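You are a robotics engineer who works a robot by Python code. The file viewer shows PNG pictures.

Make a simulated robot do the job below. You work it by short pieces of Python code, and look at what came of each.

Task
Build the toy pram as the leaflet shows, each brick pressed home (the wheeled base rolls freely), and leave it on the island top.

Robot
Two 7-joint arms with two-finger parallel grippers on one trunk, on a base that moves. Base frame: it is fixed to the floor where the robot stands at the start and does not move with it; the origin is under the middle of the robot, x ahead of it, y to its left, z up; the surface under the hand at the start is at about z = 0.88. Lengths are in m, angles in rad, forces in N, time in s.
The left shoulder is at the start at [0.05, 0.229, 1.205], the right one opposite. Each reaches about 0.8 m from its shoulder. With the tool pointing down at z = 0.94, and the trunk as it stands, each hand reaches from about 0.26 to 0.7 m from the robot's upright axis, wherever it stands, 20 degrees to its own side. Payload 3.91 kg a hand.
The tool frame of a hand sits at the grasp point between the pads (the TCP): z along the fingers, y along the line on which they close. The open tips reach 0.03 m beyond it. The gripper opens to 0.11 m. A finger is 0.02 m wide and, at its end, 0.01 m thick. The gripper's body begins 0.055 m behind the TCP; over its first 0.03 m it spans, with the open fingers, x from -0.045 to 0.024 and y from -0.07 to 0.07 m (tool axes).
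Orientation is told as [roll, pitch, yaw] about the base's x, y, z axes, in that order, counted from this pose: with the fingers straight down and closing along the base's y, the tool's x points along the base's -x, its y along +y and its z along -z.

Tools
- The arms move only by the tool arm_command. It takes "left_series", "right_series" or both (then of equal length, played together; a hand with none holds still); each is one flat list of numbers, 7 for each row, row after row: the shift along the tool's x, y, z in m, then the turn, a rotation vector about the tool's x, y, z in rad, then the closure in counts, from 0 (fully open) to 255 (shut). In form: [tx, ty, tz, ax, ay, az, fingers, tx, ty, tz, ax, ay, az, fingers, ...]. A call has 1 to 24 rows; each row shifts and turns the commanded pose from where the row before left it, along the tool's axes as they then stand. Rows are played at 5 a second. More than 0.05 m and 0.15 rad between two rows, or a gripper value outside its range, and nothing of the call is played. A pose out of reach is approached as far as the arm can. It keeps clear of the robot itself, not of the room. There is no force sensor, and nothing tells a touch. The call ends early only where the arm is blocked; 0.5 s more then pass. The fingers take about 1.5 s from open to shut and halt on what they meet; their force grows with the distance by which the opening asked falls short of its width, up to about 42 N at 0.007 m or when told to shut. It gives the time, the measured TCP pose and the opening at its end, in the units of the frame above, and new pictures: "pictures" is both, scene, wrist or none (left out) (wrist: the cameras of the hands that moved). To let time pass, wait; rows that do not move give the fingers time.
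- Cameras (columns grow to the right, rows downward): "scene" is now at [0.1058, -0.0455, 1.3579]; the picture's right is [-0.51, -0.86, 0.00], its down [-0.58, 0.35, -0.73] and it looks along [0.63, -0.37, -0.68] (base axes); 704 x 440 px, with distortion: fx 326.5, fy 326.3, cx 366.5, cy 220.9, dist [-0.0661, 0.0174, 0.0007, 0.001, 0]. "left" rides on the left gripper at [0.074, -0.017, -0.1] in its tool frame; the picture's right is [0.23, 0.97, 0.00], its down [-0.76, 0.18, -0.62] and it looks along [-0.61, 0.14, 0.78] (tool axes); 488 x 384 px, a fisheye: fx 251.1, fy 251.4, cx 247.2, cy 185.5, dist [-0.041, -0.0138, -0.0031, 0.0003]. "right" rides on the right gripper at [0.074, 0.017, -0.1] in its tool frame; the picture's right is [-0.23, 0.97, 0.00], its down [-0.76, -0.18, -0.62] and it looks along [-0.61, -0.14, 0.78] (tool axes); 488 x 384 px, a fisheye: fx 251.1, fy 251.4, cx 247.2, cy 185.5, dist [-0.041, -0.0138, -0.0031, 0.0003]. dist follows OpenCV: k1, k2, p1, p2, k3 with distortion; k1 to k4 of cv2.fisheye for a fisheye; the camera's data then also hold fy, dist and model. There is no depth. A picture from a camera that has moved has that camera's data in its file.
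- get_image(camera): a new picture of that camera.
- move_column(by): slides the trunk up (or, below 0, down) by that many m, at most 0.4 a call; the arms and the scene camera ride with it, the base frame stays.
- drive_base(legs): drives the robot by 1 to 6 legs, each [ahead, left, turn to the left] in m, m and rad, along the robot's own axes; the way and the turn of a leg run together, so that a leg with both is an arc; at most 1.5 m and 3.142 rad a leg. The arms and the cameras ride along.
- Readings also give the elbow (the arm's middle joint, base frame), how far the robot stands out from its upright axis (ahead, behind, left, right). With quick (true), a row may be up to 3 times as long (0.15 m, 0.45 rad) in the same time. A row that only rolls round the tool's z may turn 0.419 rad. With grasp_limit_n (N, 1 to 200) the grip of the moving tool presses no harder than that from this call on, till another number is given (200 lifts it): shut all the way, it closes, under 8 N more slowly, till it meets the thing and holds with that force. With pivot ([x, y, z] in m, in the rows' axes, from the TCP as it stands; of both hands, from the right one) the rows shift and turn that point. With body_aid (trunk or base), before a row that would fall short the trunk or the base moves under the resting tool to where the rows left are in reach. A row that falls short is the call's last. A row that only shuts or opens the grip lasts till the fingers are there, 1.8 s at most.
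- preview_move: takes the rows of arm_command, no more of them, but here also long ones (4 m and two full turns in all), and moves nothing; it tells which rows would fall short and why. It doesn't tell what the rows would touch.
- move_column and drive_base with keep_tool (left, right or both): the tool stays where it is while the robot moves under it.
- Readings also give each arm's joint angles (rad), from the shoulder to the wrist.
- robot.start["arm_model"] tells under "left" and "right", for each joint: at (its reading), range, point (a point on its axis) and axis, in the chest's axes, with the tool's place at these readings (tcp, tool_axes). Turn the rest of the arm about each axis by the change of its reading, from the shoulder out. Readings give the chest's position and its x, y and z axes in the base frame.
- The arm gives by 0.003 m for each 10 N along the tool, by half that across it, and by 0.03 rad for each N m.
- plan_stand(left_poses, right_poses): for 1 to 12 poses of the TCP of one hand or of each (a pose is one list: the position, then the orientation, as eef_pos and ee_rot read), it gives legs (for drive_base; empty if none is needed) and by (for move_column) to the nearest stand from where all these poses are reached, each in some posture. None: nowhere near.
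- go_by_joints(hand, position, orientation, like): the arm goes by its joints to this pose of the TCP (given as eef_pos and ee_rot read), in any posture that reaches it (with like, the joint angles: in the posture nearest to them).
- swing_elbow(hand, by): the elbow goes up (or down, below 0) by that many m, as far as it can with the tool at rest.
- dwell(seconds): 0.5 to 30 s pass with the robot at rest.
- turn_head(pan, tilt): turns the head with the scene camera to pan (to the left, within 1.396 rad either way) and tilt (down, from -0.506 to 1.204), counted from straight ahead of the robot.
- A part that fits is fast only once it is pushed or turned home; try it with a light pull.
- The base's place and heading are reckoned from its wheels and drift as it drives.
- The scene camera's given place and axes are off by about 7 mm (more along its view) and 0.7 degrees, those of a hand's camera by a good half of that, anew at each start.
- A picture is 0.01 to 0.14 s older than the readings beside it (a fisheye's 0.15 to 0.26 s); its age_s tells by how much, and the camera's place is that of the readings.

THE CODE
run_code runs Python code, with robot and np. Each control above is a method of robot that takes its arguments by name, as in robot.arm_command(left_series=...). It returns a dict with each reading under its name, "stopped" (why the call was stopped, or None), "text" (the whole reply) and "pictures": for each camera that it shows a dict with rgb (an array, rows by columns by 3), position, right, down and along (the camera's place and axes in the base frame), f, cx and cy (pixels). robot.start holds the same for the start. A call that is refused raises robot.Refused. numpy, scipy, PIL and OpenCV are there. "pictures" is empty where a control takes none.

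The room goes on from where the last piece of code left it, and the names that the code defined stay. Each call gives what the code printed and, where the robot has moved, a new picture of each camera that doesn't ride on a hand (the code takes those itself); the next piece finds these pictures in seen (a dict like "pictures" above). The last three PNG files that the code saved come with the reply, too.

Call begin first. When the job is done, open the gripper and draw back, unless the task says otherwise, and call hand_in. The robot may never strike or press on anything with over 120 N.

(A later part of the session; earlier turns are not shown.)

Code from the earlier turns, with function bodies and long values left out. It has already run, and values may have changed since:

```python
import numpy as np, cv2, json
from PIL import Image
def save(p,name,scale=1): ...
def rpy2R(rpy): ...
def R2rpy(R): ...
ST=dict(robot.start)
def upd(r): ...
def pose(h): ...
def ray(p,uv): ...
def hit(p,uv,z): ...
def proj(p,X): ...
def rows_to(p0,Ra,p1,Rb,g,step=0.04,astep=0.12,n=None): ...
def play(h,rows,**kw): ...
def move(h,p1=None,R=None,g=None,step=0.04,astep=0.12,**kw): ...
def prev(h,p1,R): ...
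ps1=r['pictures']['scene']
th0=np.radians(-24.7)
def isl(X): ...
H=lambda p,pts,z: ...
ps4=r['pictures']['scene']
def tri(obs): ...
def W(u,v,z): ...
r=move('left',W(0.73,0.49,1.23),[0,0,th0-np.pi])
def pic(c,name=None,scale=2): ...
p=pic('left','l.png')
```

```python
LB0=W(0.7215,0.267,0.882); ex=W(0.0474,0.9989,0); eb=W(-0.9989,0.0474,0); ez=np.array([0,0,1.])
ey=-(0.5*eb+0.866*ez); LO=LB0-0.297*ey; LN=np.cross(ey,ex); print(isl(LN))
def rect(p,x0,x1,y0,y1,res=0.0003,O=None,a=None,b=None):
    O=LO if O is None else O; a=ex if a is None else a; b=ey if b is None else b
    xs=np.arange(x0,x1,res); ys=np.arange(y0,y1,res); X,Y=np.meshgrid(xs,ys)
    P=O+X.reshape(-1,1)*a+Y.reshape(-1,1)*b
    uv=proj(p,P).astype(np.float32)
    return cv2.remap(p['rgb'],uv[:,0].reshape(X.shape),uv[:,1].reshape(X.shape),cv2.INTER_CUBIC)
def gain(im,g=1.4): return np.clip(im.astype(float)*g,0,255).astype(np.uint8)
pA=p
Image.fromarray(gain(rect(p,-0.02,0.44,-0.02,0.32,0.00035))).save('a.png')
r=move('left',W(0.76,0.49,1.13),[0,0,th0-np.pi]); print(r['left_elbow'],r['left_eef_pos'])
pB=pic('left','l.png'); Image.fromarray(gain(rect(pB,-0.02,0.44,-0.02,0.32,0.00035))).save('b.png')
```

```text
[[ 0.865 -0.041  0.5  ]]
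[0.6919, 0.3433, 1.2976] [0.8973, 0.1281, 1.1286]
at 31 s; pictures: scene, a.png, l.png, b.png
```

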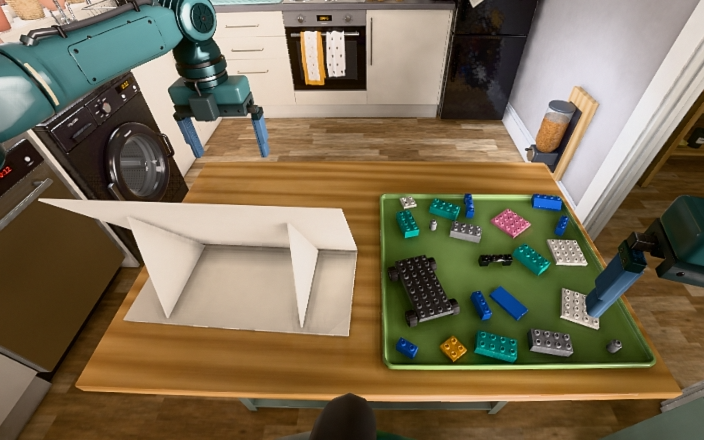

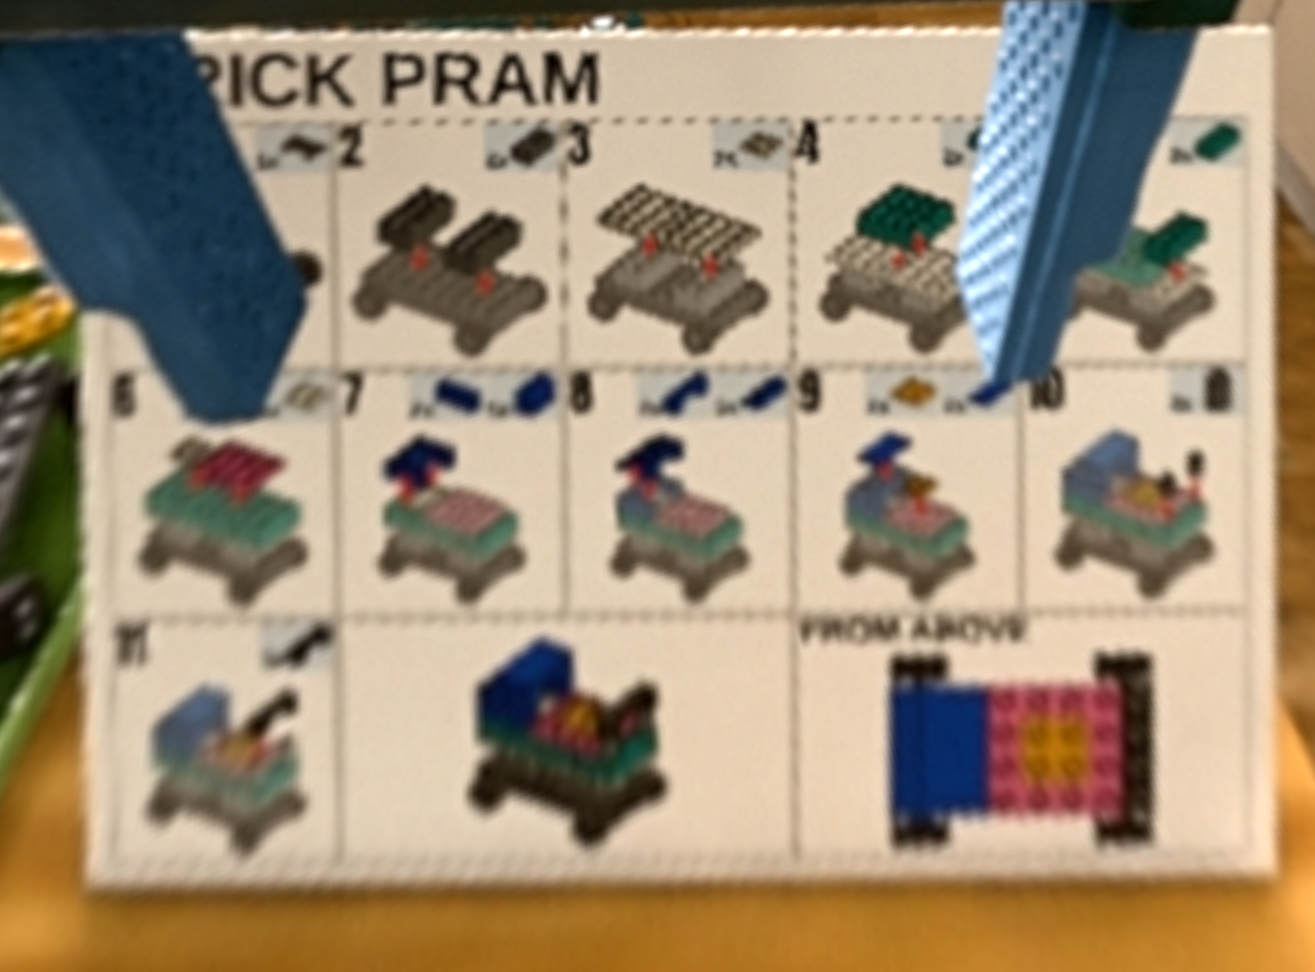

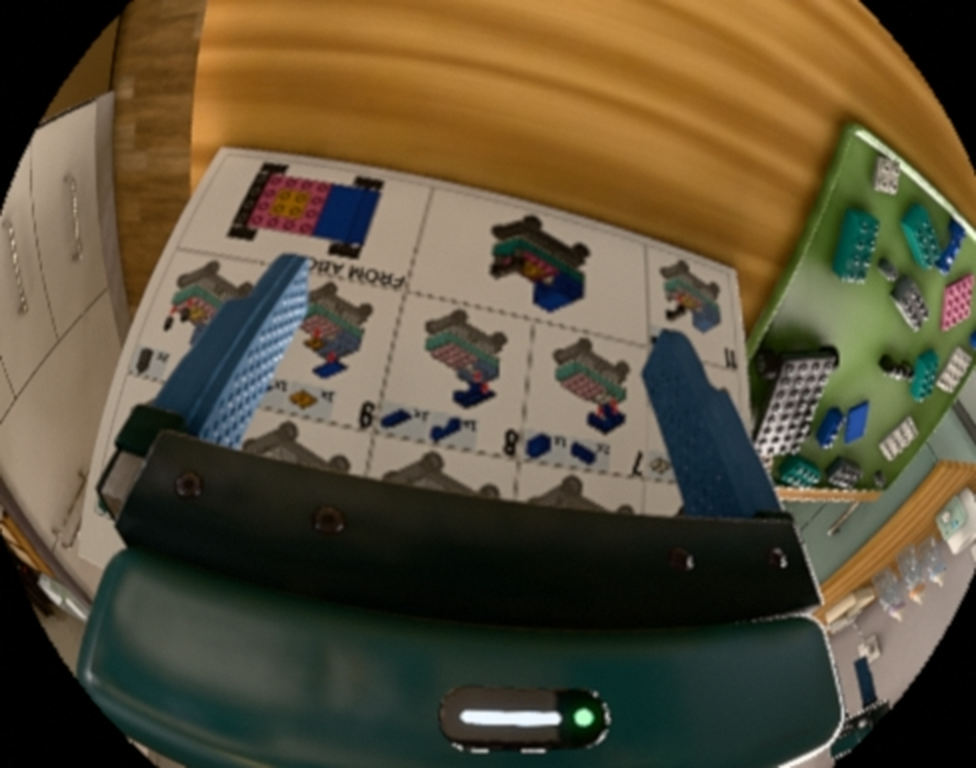

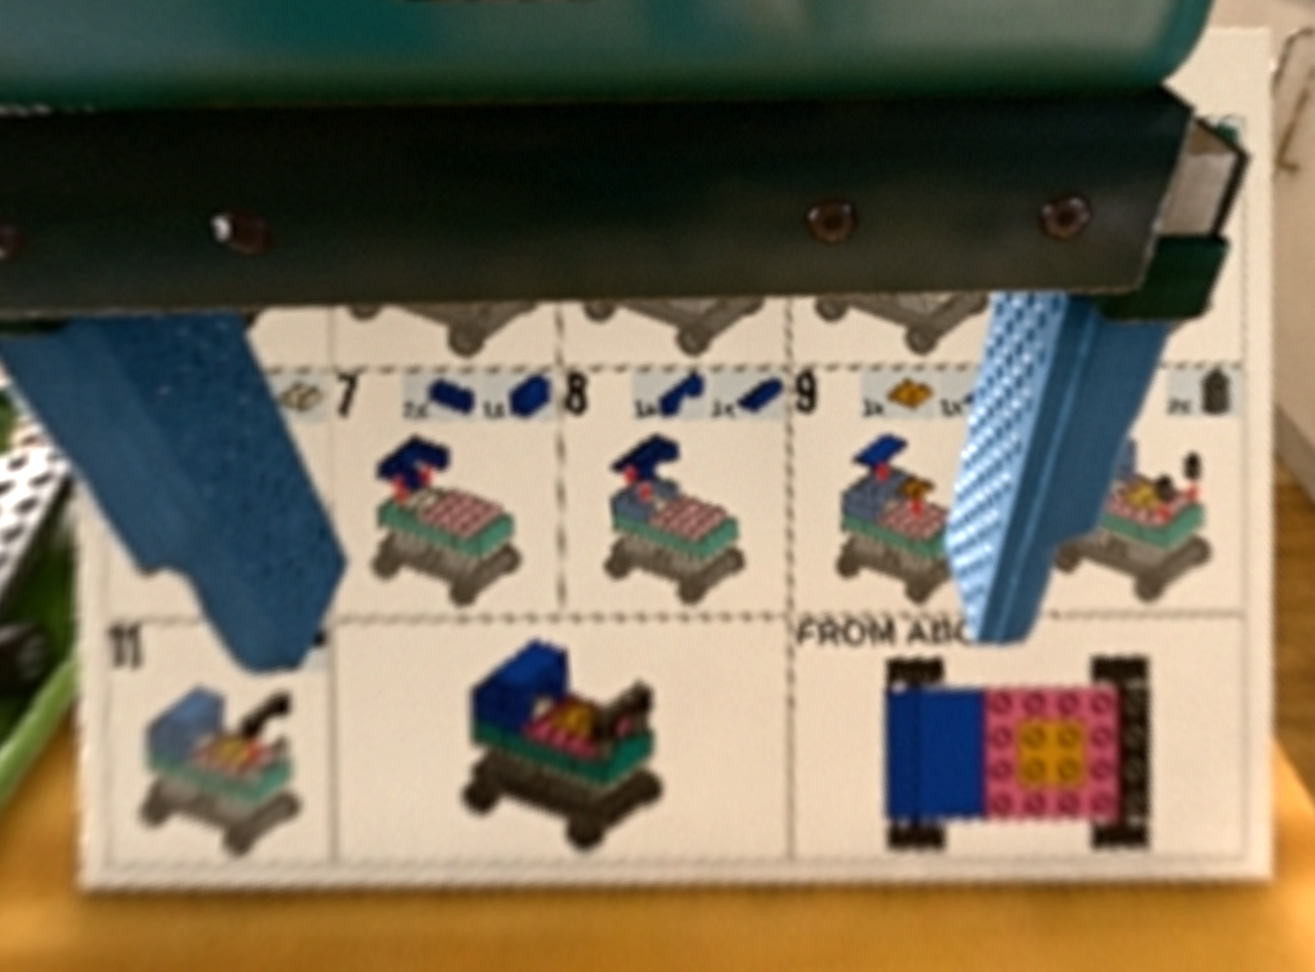

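```python
CX=[0.018,0.097,0.177,0.257,0.337,0.416]; CY=[0.022,0.109,0.196,0.280]
Rl=rpy2R([0,0,th0-np.pi-0.047])
def lpose(x,y,dist=0.172,el=43):
    P=LO+x*ex+y*ey
    cam=P+dist*(np.cos(np.radians(el))*(-eb)+np.sin(np.radians(el))*ez)
    t=cam-Rl@np.array([0.074,-0.017,-0.1])
    return t,(t-LO)@LN
def fore_clear(h='left'):
    p,R=pose(h); w=p-0.19*R[:,2]; e=np.array(ST[h+'_elbow'])
    pts=w+(e-w)*np.linspace(0,1,30)[:,None]; q=pts-(LO-0.01*ey); q=q-np.outer(q@ex,ex)
    return np.linalg.norm(q,axis=1).min()
LP={}
ims=[]
r=move('left',W(0.72,0.45,1.16),Rl)
for i in [2,1,0]:
    t,d=lpose((CX[i]+CX[i+1])/2,0.068); 
    r=move('left',t,Rl); print(isl(t),d,fore_clear(),r['left_eef_pos'],r['left_joint angles'])
    robot.dwell(seconds=0.5)
    LP[(0,i)]=pic('left')
    Image.fromarray(gain(rect(LP[(0,i)],CX[i]-0.02,CX[i+1]+0.02,CY[0]-0.005,CY[1]+0.005,0.00012),1.3)).save(f'p{i}.png')
```

```text
[[0.6683 0.4697 1.0976]] 0.053514698535535705 0.13995452036012215 [0.8056, 0.1471, 1.0985] [1.593, 0.737, -1.585, 1.531, 1.593, -1.571, -2.405]
[[0.6646 0.3898 1.0976]] 0.05351469853553569 0.14047451962617225 [0.7646, 0.0769, 1.0965] [1.59, 0.559, -1.593, 1.525, 1.588, -1.564, -2.232]
[[0.6608 0.3104 1.0976]] 0.05351469853553573 0.14242484907298583 [0.7304, 0.0059, 1.0993] [1.595, 0.349, -1.593, 1.431, 1.592, -1.56, -2.108]
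at 36 s; pictures: scene, p2.png, p1.png, p0.png
```

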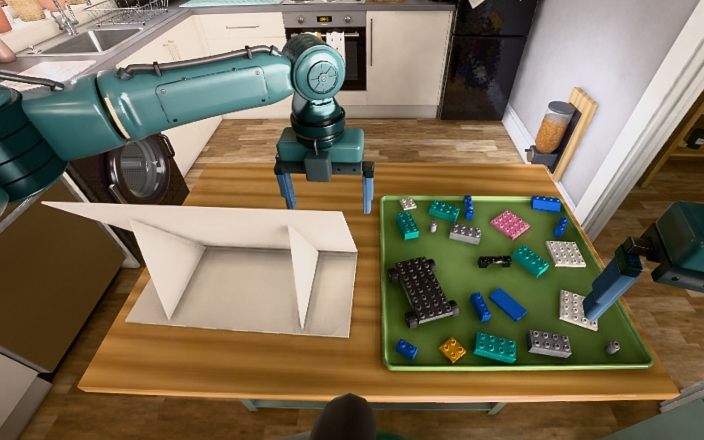

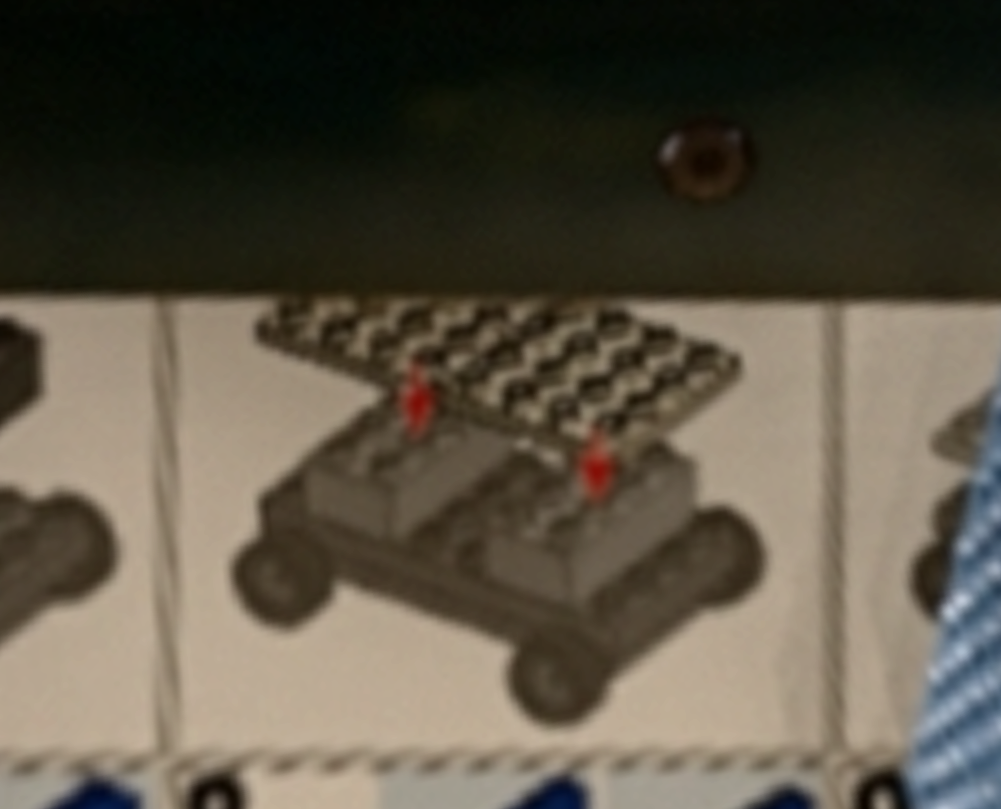

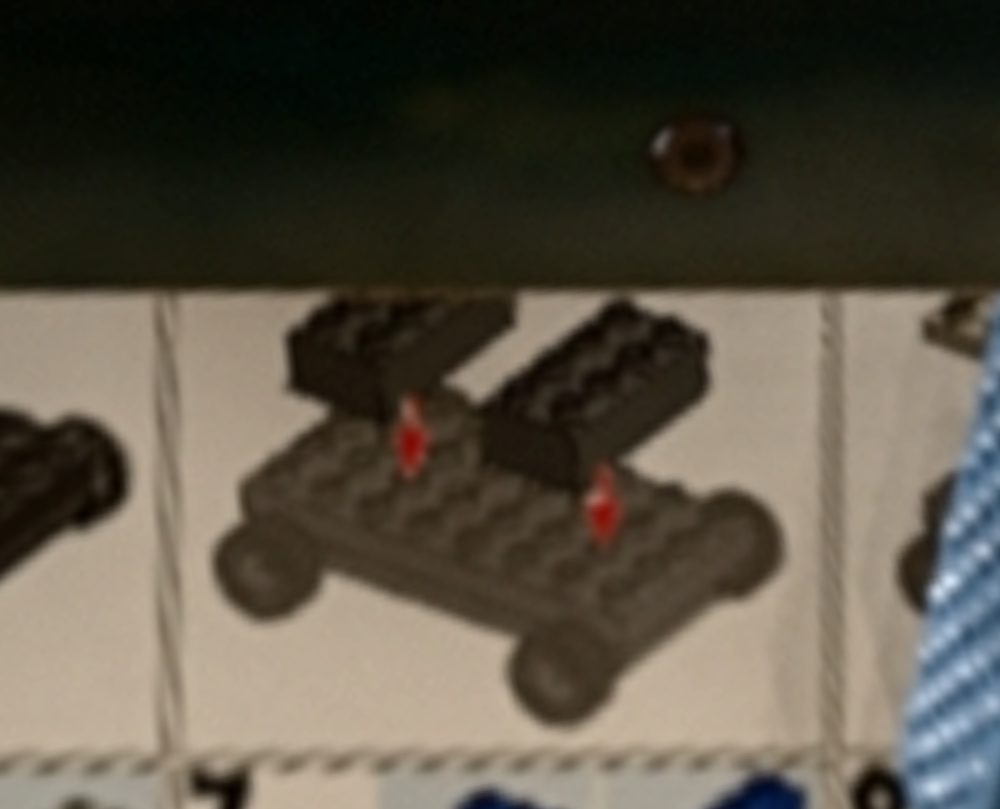

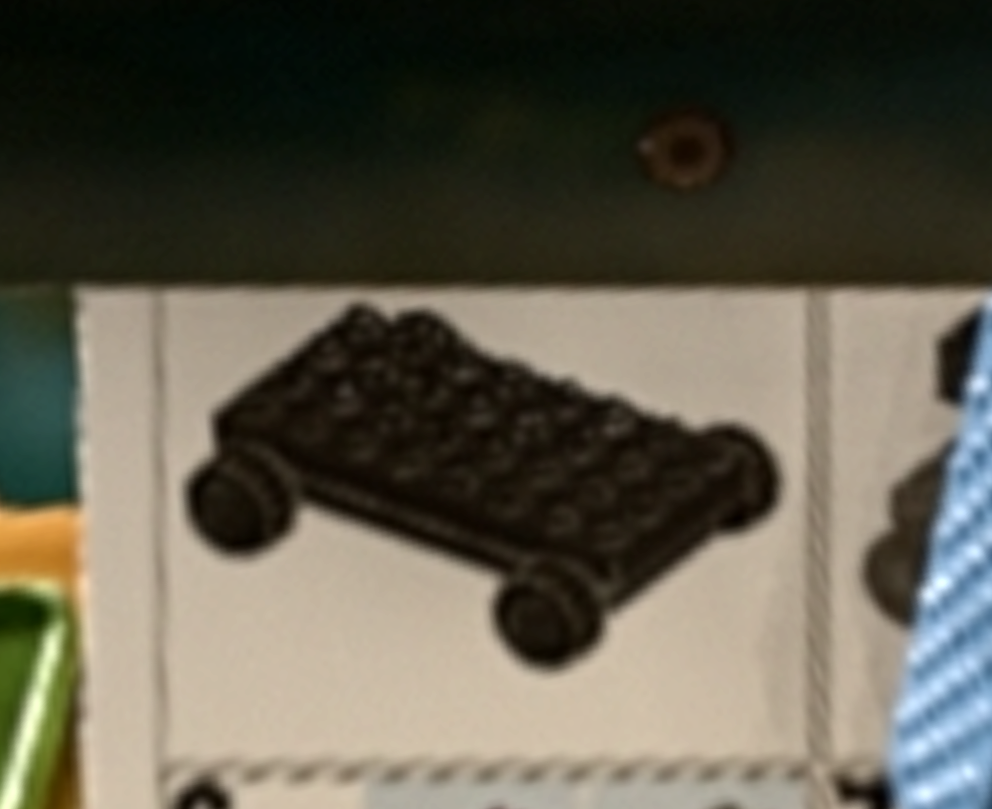

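```python
def gam(im,g=0.7,k=1.25): return (np.clip((im/255.*k),0,1)**g*255).astype(np.uint8)
def panel(row,i,res=0.00012,p=None): return gam(rect(LP[(row,i)] if p is None else p,CX[i]-0.003,CX[i+1]+0.003,CY[row]-0.003,CY[row+1]+0.003,res))
for i in range(5):
    t,d=lpose((CX[i]+CX[i+1])/2,0.028,0.165)
    r=move('left',t,Rl); print(isl(t),round(d,3),round(fore_clear(),3))
    robot.dwell(seconds=0.5); LP[(0,i)]=pic('left')
for i in range(4,-1,-1):
    t,d=lpose((CX[i]+CX[i+1])/2,0.028+0.087,0.165)
    r=move('left',t,Rl); print(isl(t),round(d,3),round(fore_clear(),3))
    robot.dwell(seconds=0.5); LP[(1,i)]=pic('left')
Image.fromarray(np.hstack([panel(0,i) for i in (0,1)])).save('p0.png')
Image.fromarray(np.hstack([panel(0,i) for i in (2,3)])).save('p1.png')
Image.fromarray(np.hstack([panel(0,4)[:770],panel(1,0)[:770]])).save('p2.png')
```

```text
[[0.6357 0.3116 1.1275]] 0.047 0.166
[[0.6395 0.391  1.1275]] 0.047 0.163
[[0.6433 0.4709 1.1275]] 0.047 0.164
[[0.647  0.5508 1.1275]] 0.047 0.163
[[0.6508 0.6302 1.1275]] 0.047 0.165
[[0.6943 0.6282 1.0521]] 0.047 0.101
[[0.6905 0.5488 1.0521]] 0.047 0.106
[[0.6867 0.4689 1.0521]] 0.047 0.107
[[0.6829 0.3889 1.0521]] 0.047 0.104
[[0.6791 0.3095 1.0521]] 0.047 0.107
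at 50 s; pictures: scene, p0.png, p1.png, p2.png
```

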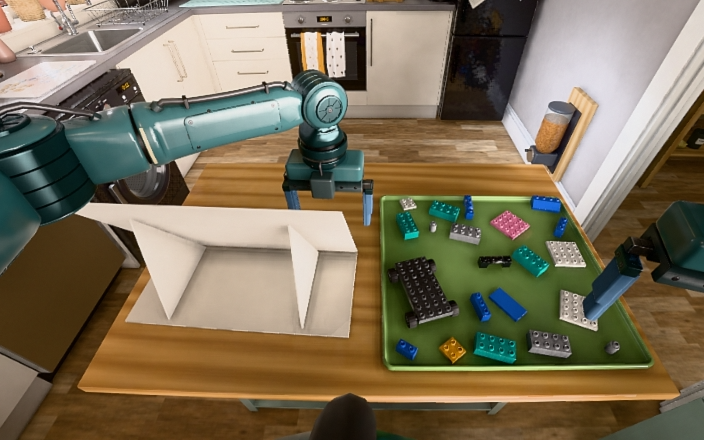

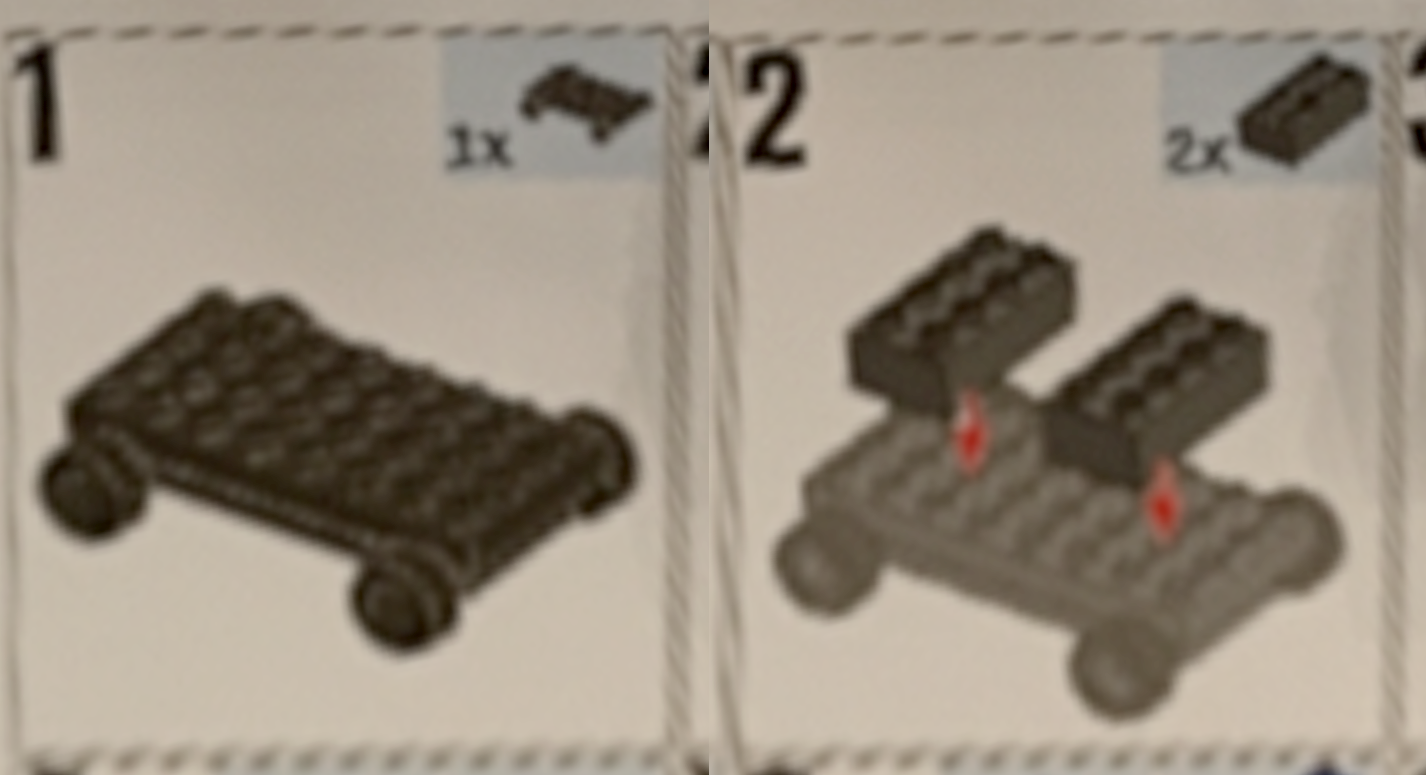

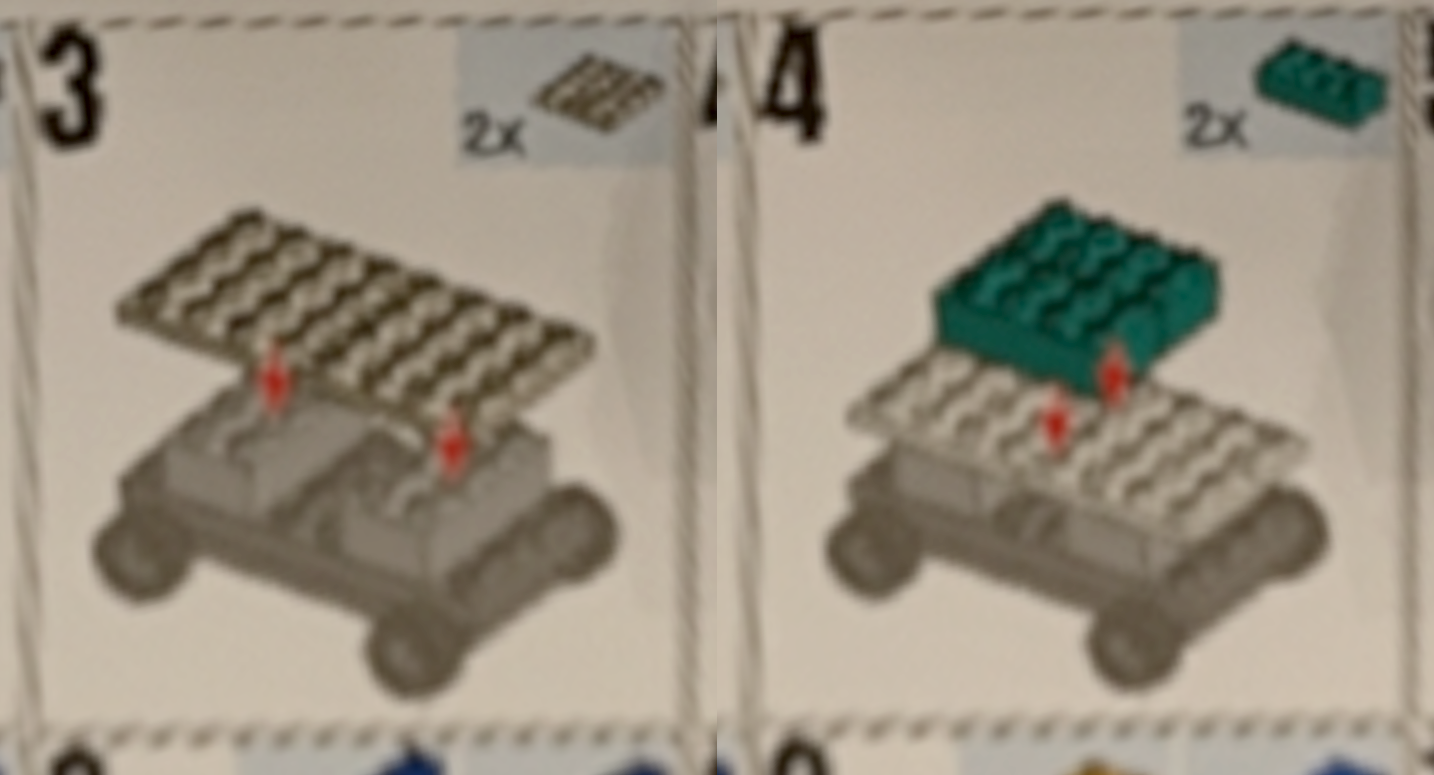

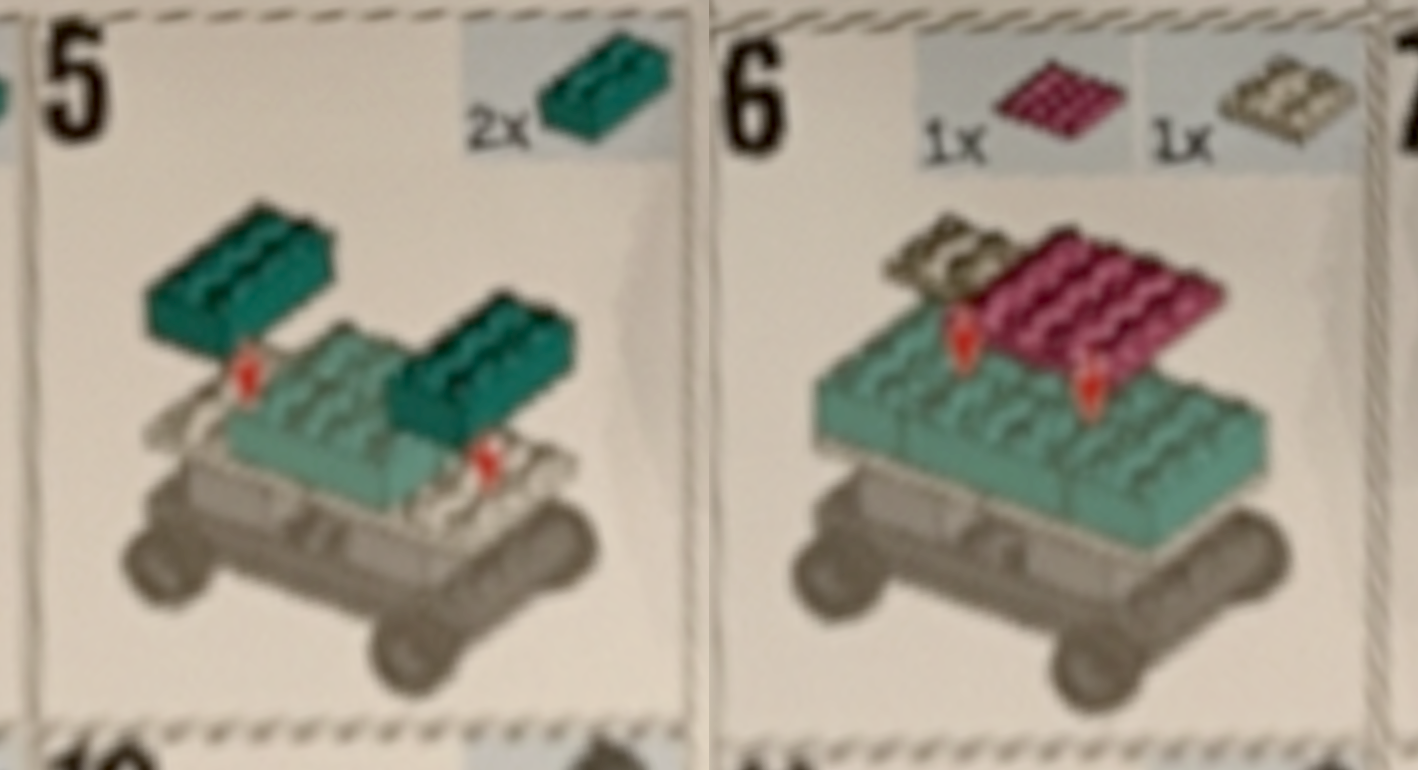

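```python
Image.fromarray(np.hstack([panel(1,i)[:770] for i in (1,2)])).save('p0.png')
Image.fromarray(np.hstack([panel(1,i)[:770] for i in (3,4)])).save('p1.png')
Image.fromarray(np.hstack([panel(2,0,p=LP[(1,0)])[:740],panel(2,1,p=LP[(1,1)])[:740]])).save('p2.png')
```

```text
at 50 s; pictures: p0.png, p1.png, p2.png
```

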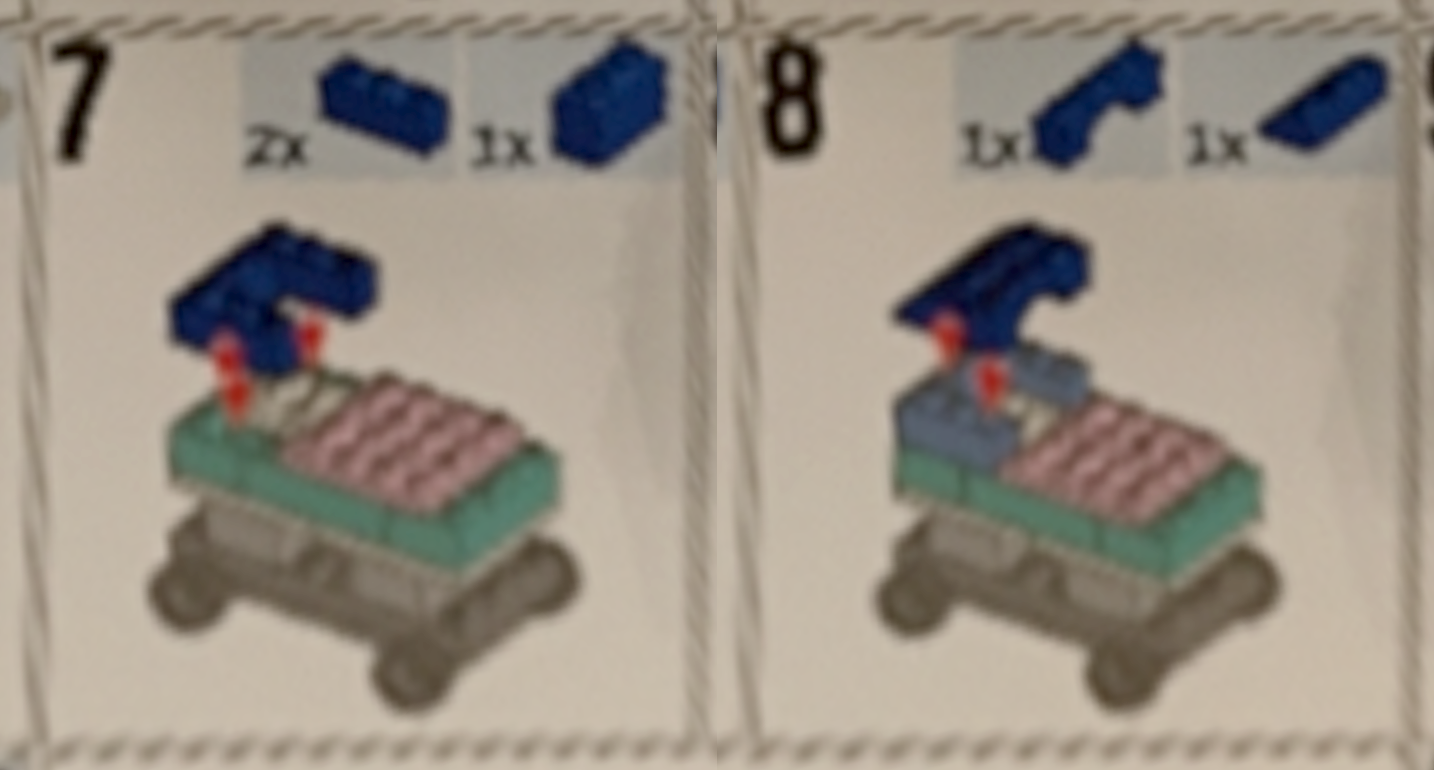

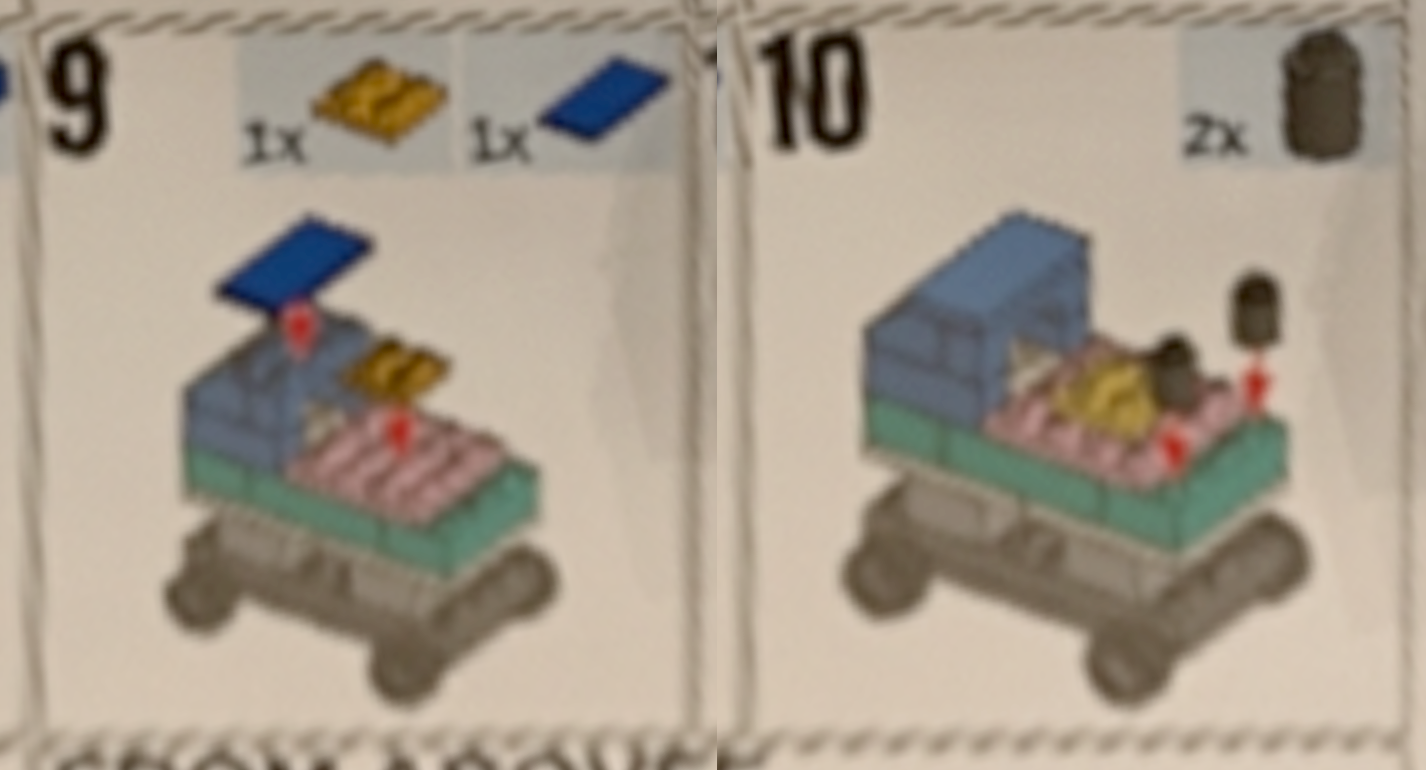

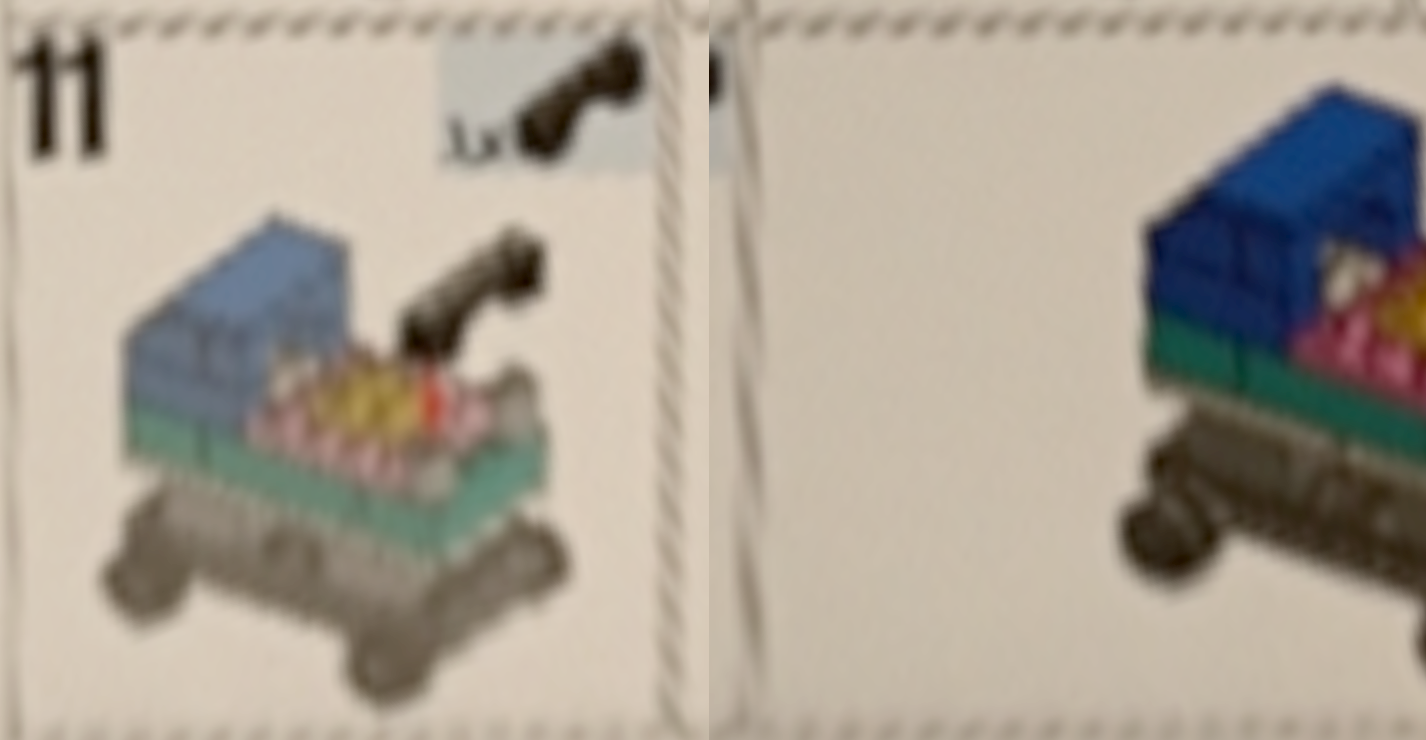

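```python
for nm,x in (('fin',0.177),('top',0.337)):
    t,d=lpose(x,0.13,0.165)
    r=move('left',t,Rl); print(isl(t),round(d,3),round(fore_clear(),3))
    robot.dwell(seconds=0.5); LP[nm]=pic('left')
Image.fromarray(gam(rect(LP['fin'],0.125,0.23,0.19,0.285,0.0001),0.55)).save('p0.png')
Image.fromarray(gam(rect(LP['top'],0.255,0.40,0.19,0.285,0.00012),0.55)).save('p1.png')
r=move('left',W(0.72,0.55,1.12),Rl); r=move('left',W(0.72,0.50,1.24),Rl)
```

```text
[[0.6923 0.4285 1.0392]] 0.047 0.097
[[0.6999 0.5884 1.0392]] 0.047 0.095
at 55 s; pictures: scene, p0.png, p1.png
```

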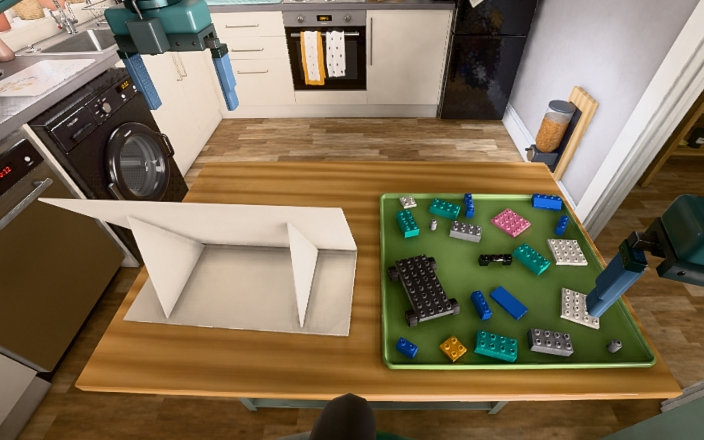

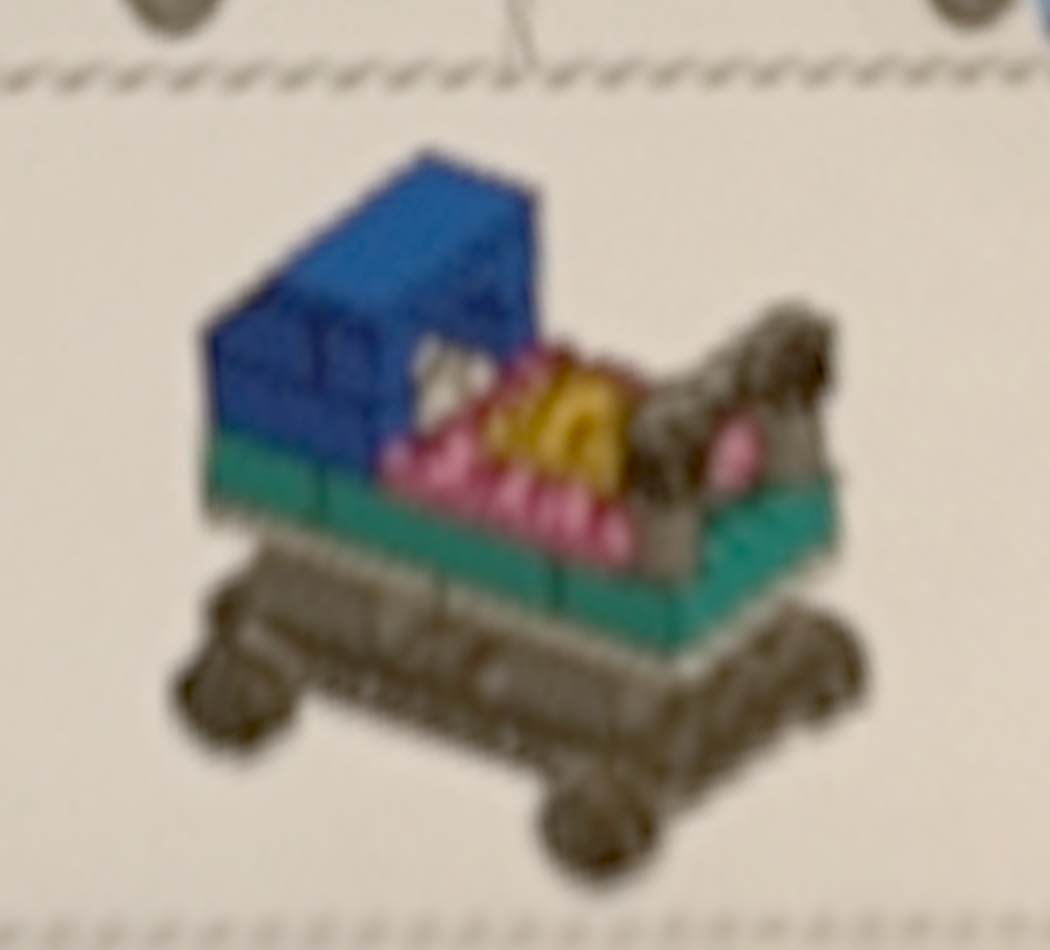

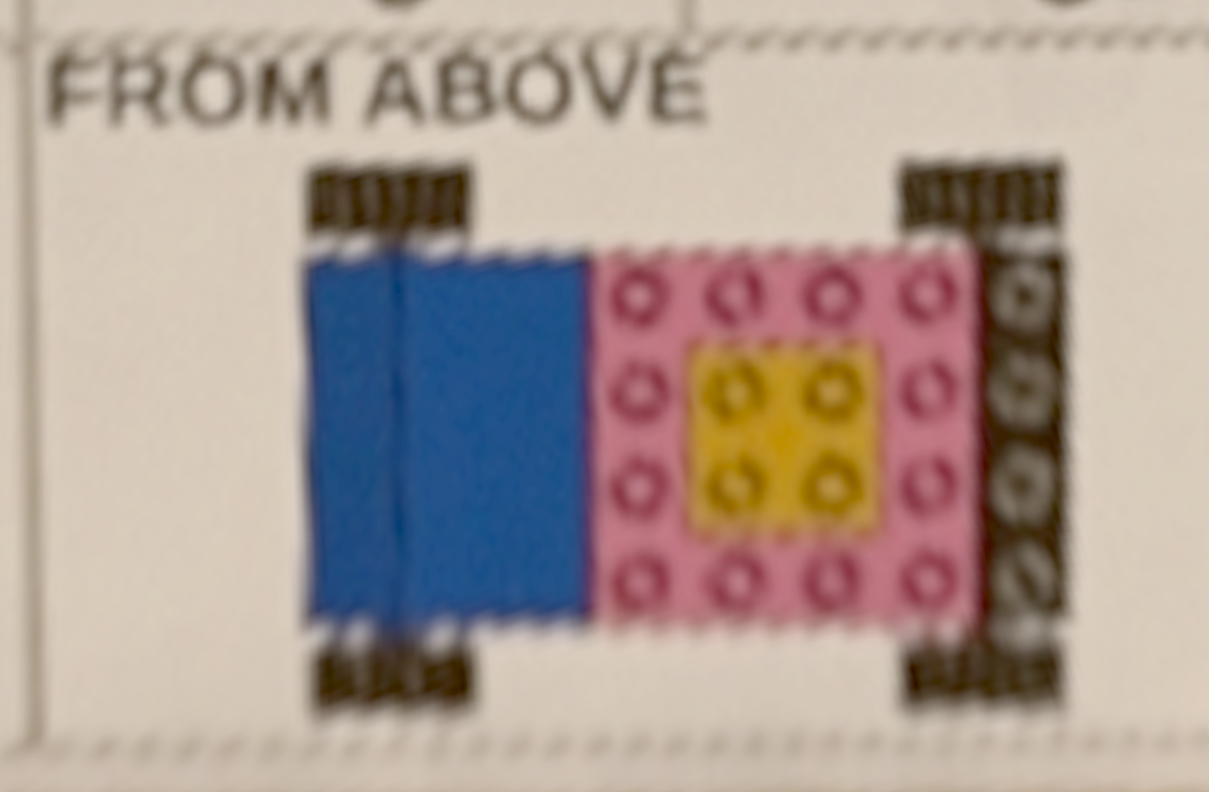

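```python
import time, pickle
r=move('left',W(0.50,0.40,1.25),Rl); r=move('left',W(0.50,0.25,1.25),Rl)
p=pic('left','l.png'); pT=p
print(r['text'])
import os; print(os.cpu_count()); 
try:
    import numba; print('numba')
except Exception as e: print(e)
```

```text
time: 58.6
left_eef_pos: [0.5612, 0.0148, 1.2484]
left_ee_rot: [-0.006, 0.002, 2.668]
left_opening: 0.11
left_joint angles: [1.951, 0.283, -1.459, 1.806, 1.977, -1.695, -1.623]
left_elbow: [0.6672, 0.291, 1.3938]
right_eef_pos: [0.3708, -0.205, 1.1703]
right_ee_rot: [-0.001, -0.003, -0.722]
right_opening: 0.1099
right_joint angles: [-0.157, 1.943, 0.41, 2.477, -1.162, 1.428, -1.862]
right_elbow: [0.1085, -0.3476, 1.3977]
left joints allow a turn about the tool's z of: [1.396, -5.236]
trunk travel left (down, up): [-0.502, 0.001]
robot x, y, heading: [0.2448, 0.159, -0.426]
stands out: [0.451, 0.295, 0.349, 0.586]
chest position: [0.2415, 0.1589, 1.2809]
chest axes: [[0.911, -0.4123, 0.0002], [0.4123, 0.911, 0.0001], [-0.0002, 0.0, 1.0]]
head pan, tilt: [-0.002, 0.798]
2
No module named 'numba'
at 59 s; pictures: scene, l.png
```

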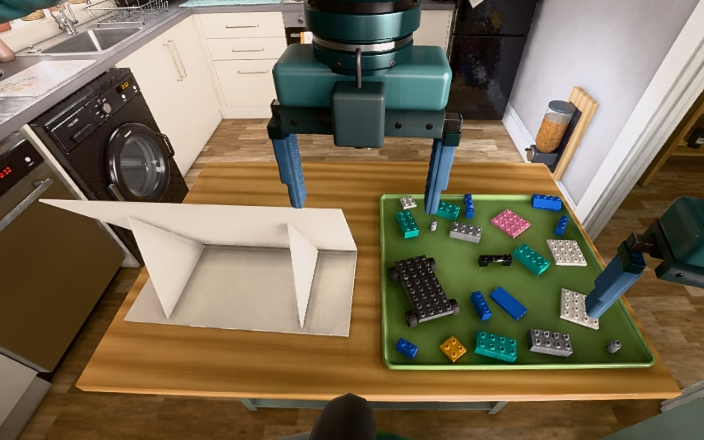

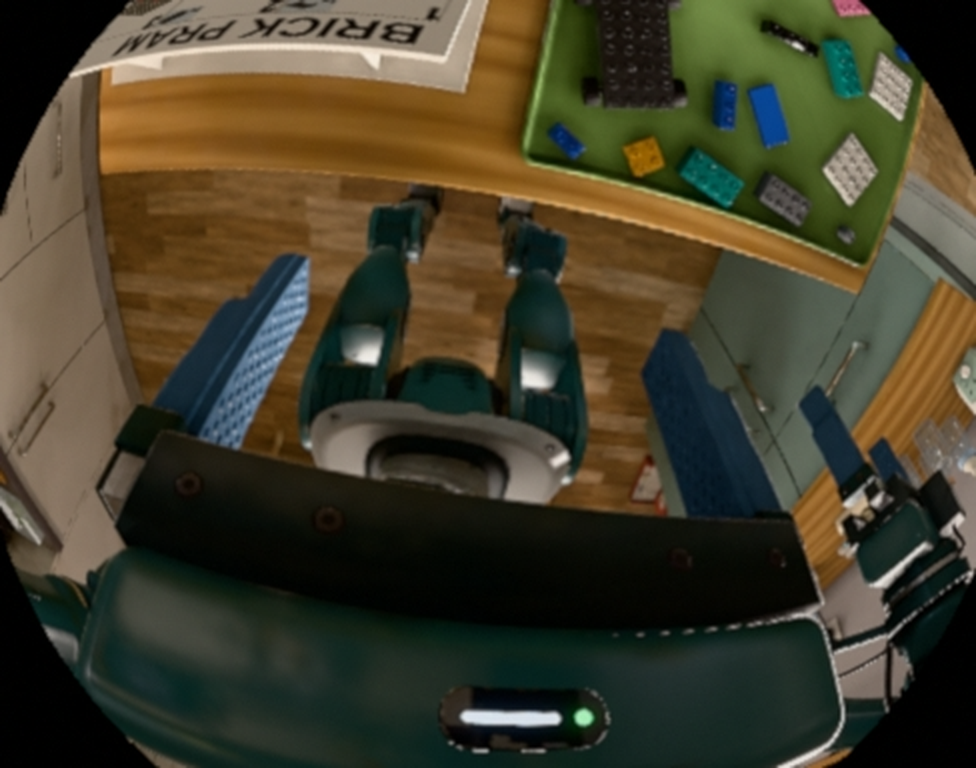

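```python
print(H(pT,[[440,400],[440,440]],0.95),H(pT,[[440,360]],0.85))
r=move('left',W(0.45,0.50,1.25),[0,0,th0-1.6]); r=move('left',W(0.41,0.52,1.22),[0,0,th0+0.3]); print(r['left_joint angles'],r['left_elbow'])
r=upd(robot.drive_base(legs=[[0.05,-0.13,0]]))
r=upd(robot.move_column(by=-0.075)); print(r['text'])
print(isl([*ST['robot x, y, heading'][:2],0]), isl(ST['left_eef_pos']), isl(ST['right_eef_pos']))
r=upd(robot.turn_head(pan=-0.25,tilt=0.9))
```

```text
[[0.2182 0.2538 0.95  ]
 [0.1567 0.2468 0.95  ]] [[0.1945 0.2598 0.85  ]]
[2.258, 1.363, -1.721, 2.443, 2.066, -1.791, 1.421] [0.5658, 0.5938, 1.3339]
time: 68.7
left_eef_pos: [0.5827, 0.1672, 1.1454]
left_ee_rot: [-0.002, -0.004, -0.132]
left_opening: 0.11
left_joint angles: [2.269, 1.36, -1.731, 2.442, 2.066, -1.789, 1.415]
left_elbow: [0.5586, 0.4572, 1.2621]
right_eef_pos: [0.3665, -0.3409, 1.0964]
right_ee_rot: [-0.001, -0.003, -0.72]
right_opening: 0.1099
right_joint angles: [-0.164, 1.941, 0.403, 2.48, -1.173, 1.419, -1.861]
right_elbow: [0.1017, -0.4826, 1.3249]
trunk travel left (down, up): [-0.429, 0.074]
robot x, y, heading: [0.2345, 0.0212, -0.423]
stands out: [0.316, 0.295, 0.589, 0.586]
chest position: [0.2364, 0.0227, 1.2104]
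chest axes: [[0.9119, -0.4105, 0.0], [0.4105, 0.9119, 0.0], [0.0, 0.0, 1.0]]
head pan, tilt: [-0.002, 0.798]
[[0.2042 0.1173 0.    ]] [[0.4595 0.3954 1.1454]] [[ 0.4754 -0.1566  1.0964]]
at 70 s; pictures: scene
```

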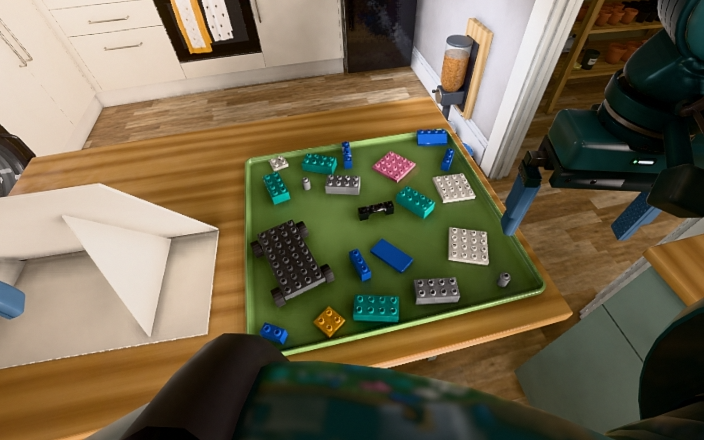

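```python
def snap(h,wait=0.5):
    if wait: upd(robot.dwell(seconds=wait))
    r=upd(robot.get_image(camera=h)); p=dict(r['pictures'][h]); p['tp'],p['tR']=pose(h); p['h']=h
    p['keys']=list(r.keys())
    return p
r=move('right',W(0.55,-0.05,1.0),[0,0,th0]); print(r['text'])
C=[snap('right')]; save(C[0],'r.png',2.5); print(C[0]['keys'])
p=C[0]; print(p['tR'].T@(p['position']-p['tp']), p['tR'].T@p['right'],p['tR'].T@p['down'],p['tR'].T@p['along'])
for i in range(3):
    r=upd(robot.dwell(seconds=0.5)); print(r['right_eef_pos'],r['right_ee_rot'],r['chest position'],r['right_joint angles'])
```

```text
time: 71.3
left_eef_pos: [0.5827, 0.1672, 1.145]
left_ee_rot: [-0.002, -0.002, -0.132]
left_opening: 0.11
left_joint angles: [2.265, 1.361, -1.733, 2.443, 2.065, -1.787, 1.415]
left_elbow: [0.5586, 0.4572, 1.2621]
right_eef_pos: [0.4783, -0.2754, 0.9998]
right_ee_rot: [-0.006, 0.0, -0.431]
right_opening: 0.1099
right_joint angles: [-0.904, 2.485, 0.738, 2.246, -1.356, 0.981, -1.831]
right_elbow: [0.306, -0.4562, 1.3541]
right joints allow a turn about the tool's z of: [4.887, -1.222]
trunk travel left (down, up): [-0.429, 0.074]
robot x, y, heading: [0.2345, 0.0212, -0.423]
stands out: [0.389, 0.295, 0.589, 0.479]
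chest position: [0.2363, 0.0228, 1.2108]
chest axes: [[0.9119, -0.4105, 0.0001], [0.4105, 0.9119, 0.0], [-0.0001, 0.0001, 1.0]]
head pan, tilt: [-0.25, 0.901]
['stopped', 'text', 'taken', 'pictures']
[ 0.0743  0.0184 -0.1008] [-0.2277  0.9737  0.0001] [-0.7628 -0.1784 -0.6216] [-0.6052 -0.1416  0.7834]
[0.4781, -0.2757, 0.9998] [-0.004, -0.002, -0.432] [0.2364, 0.0227, 1.2109] [-0.904, 2.482, 0.737, 2.25, -1.36, 0.979, -1.829]
[0.4782, -0.2757, 0.9998] [-0.004, -0.002, -0.432] [0.2364, 0.0227, 1.2109] [-0.904, 2.482, 0.737, 2.25, -1.36, 0.979, -1.829]
[0.4782, -0.2757, 0.9998] [-0.004, -0.002, -0.432] [0.2364, 0.0227, 1.2109] [-0.904, 2.482, 0.737, 2.25, -1.36, 0.979, -1.829]
at 73 s; pictures: scene, r.png
```

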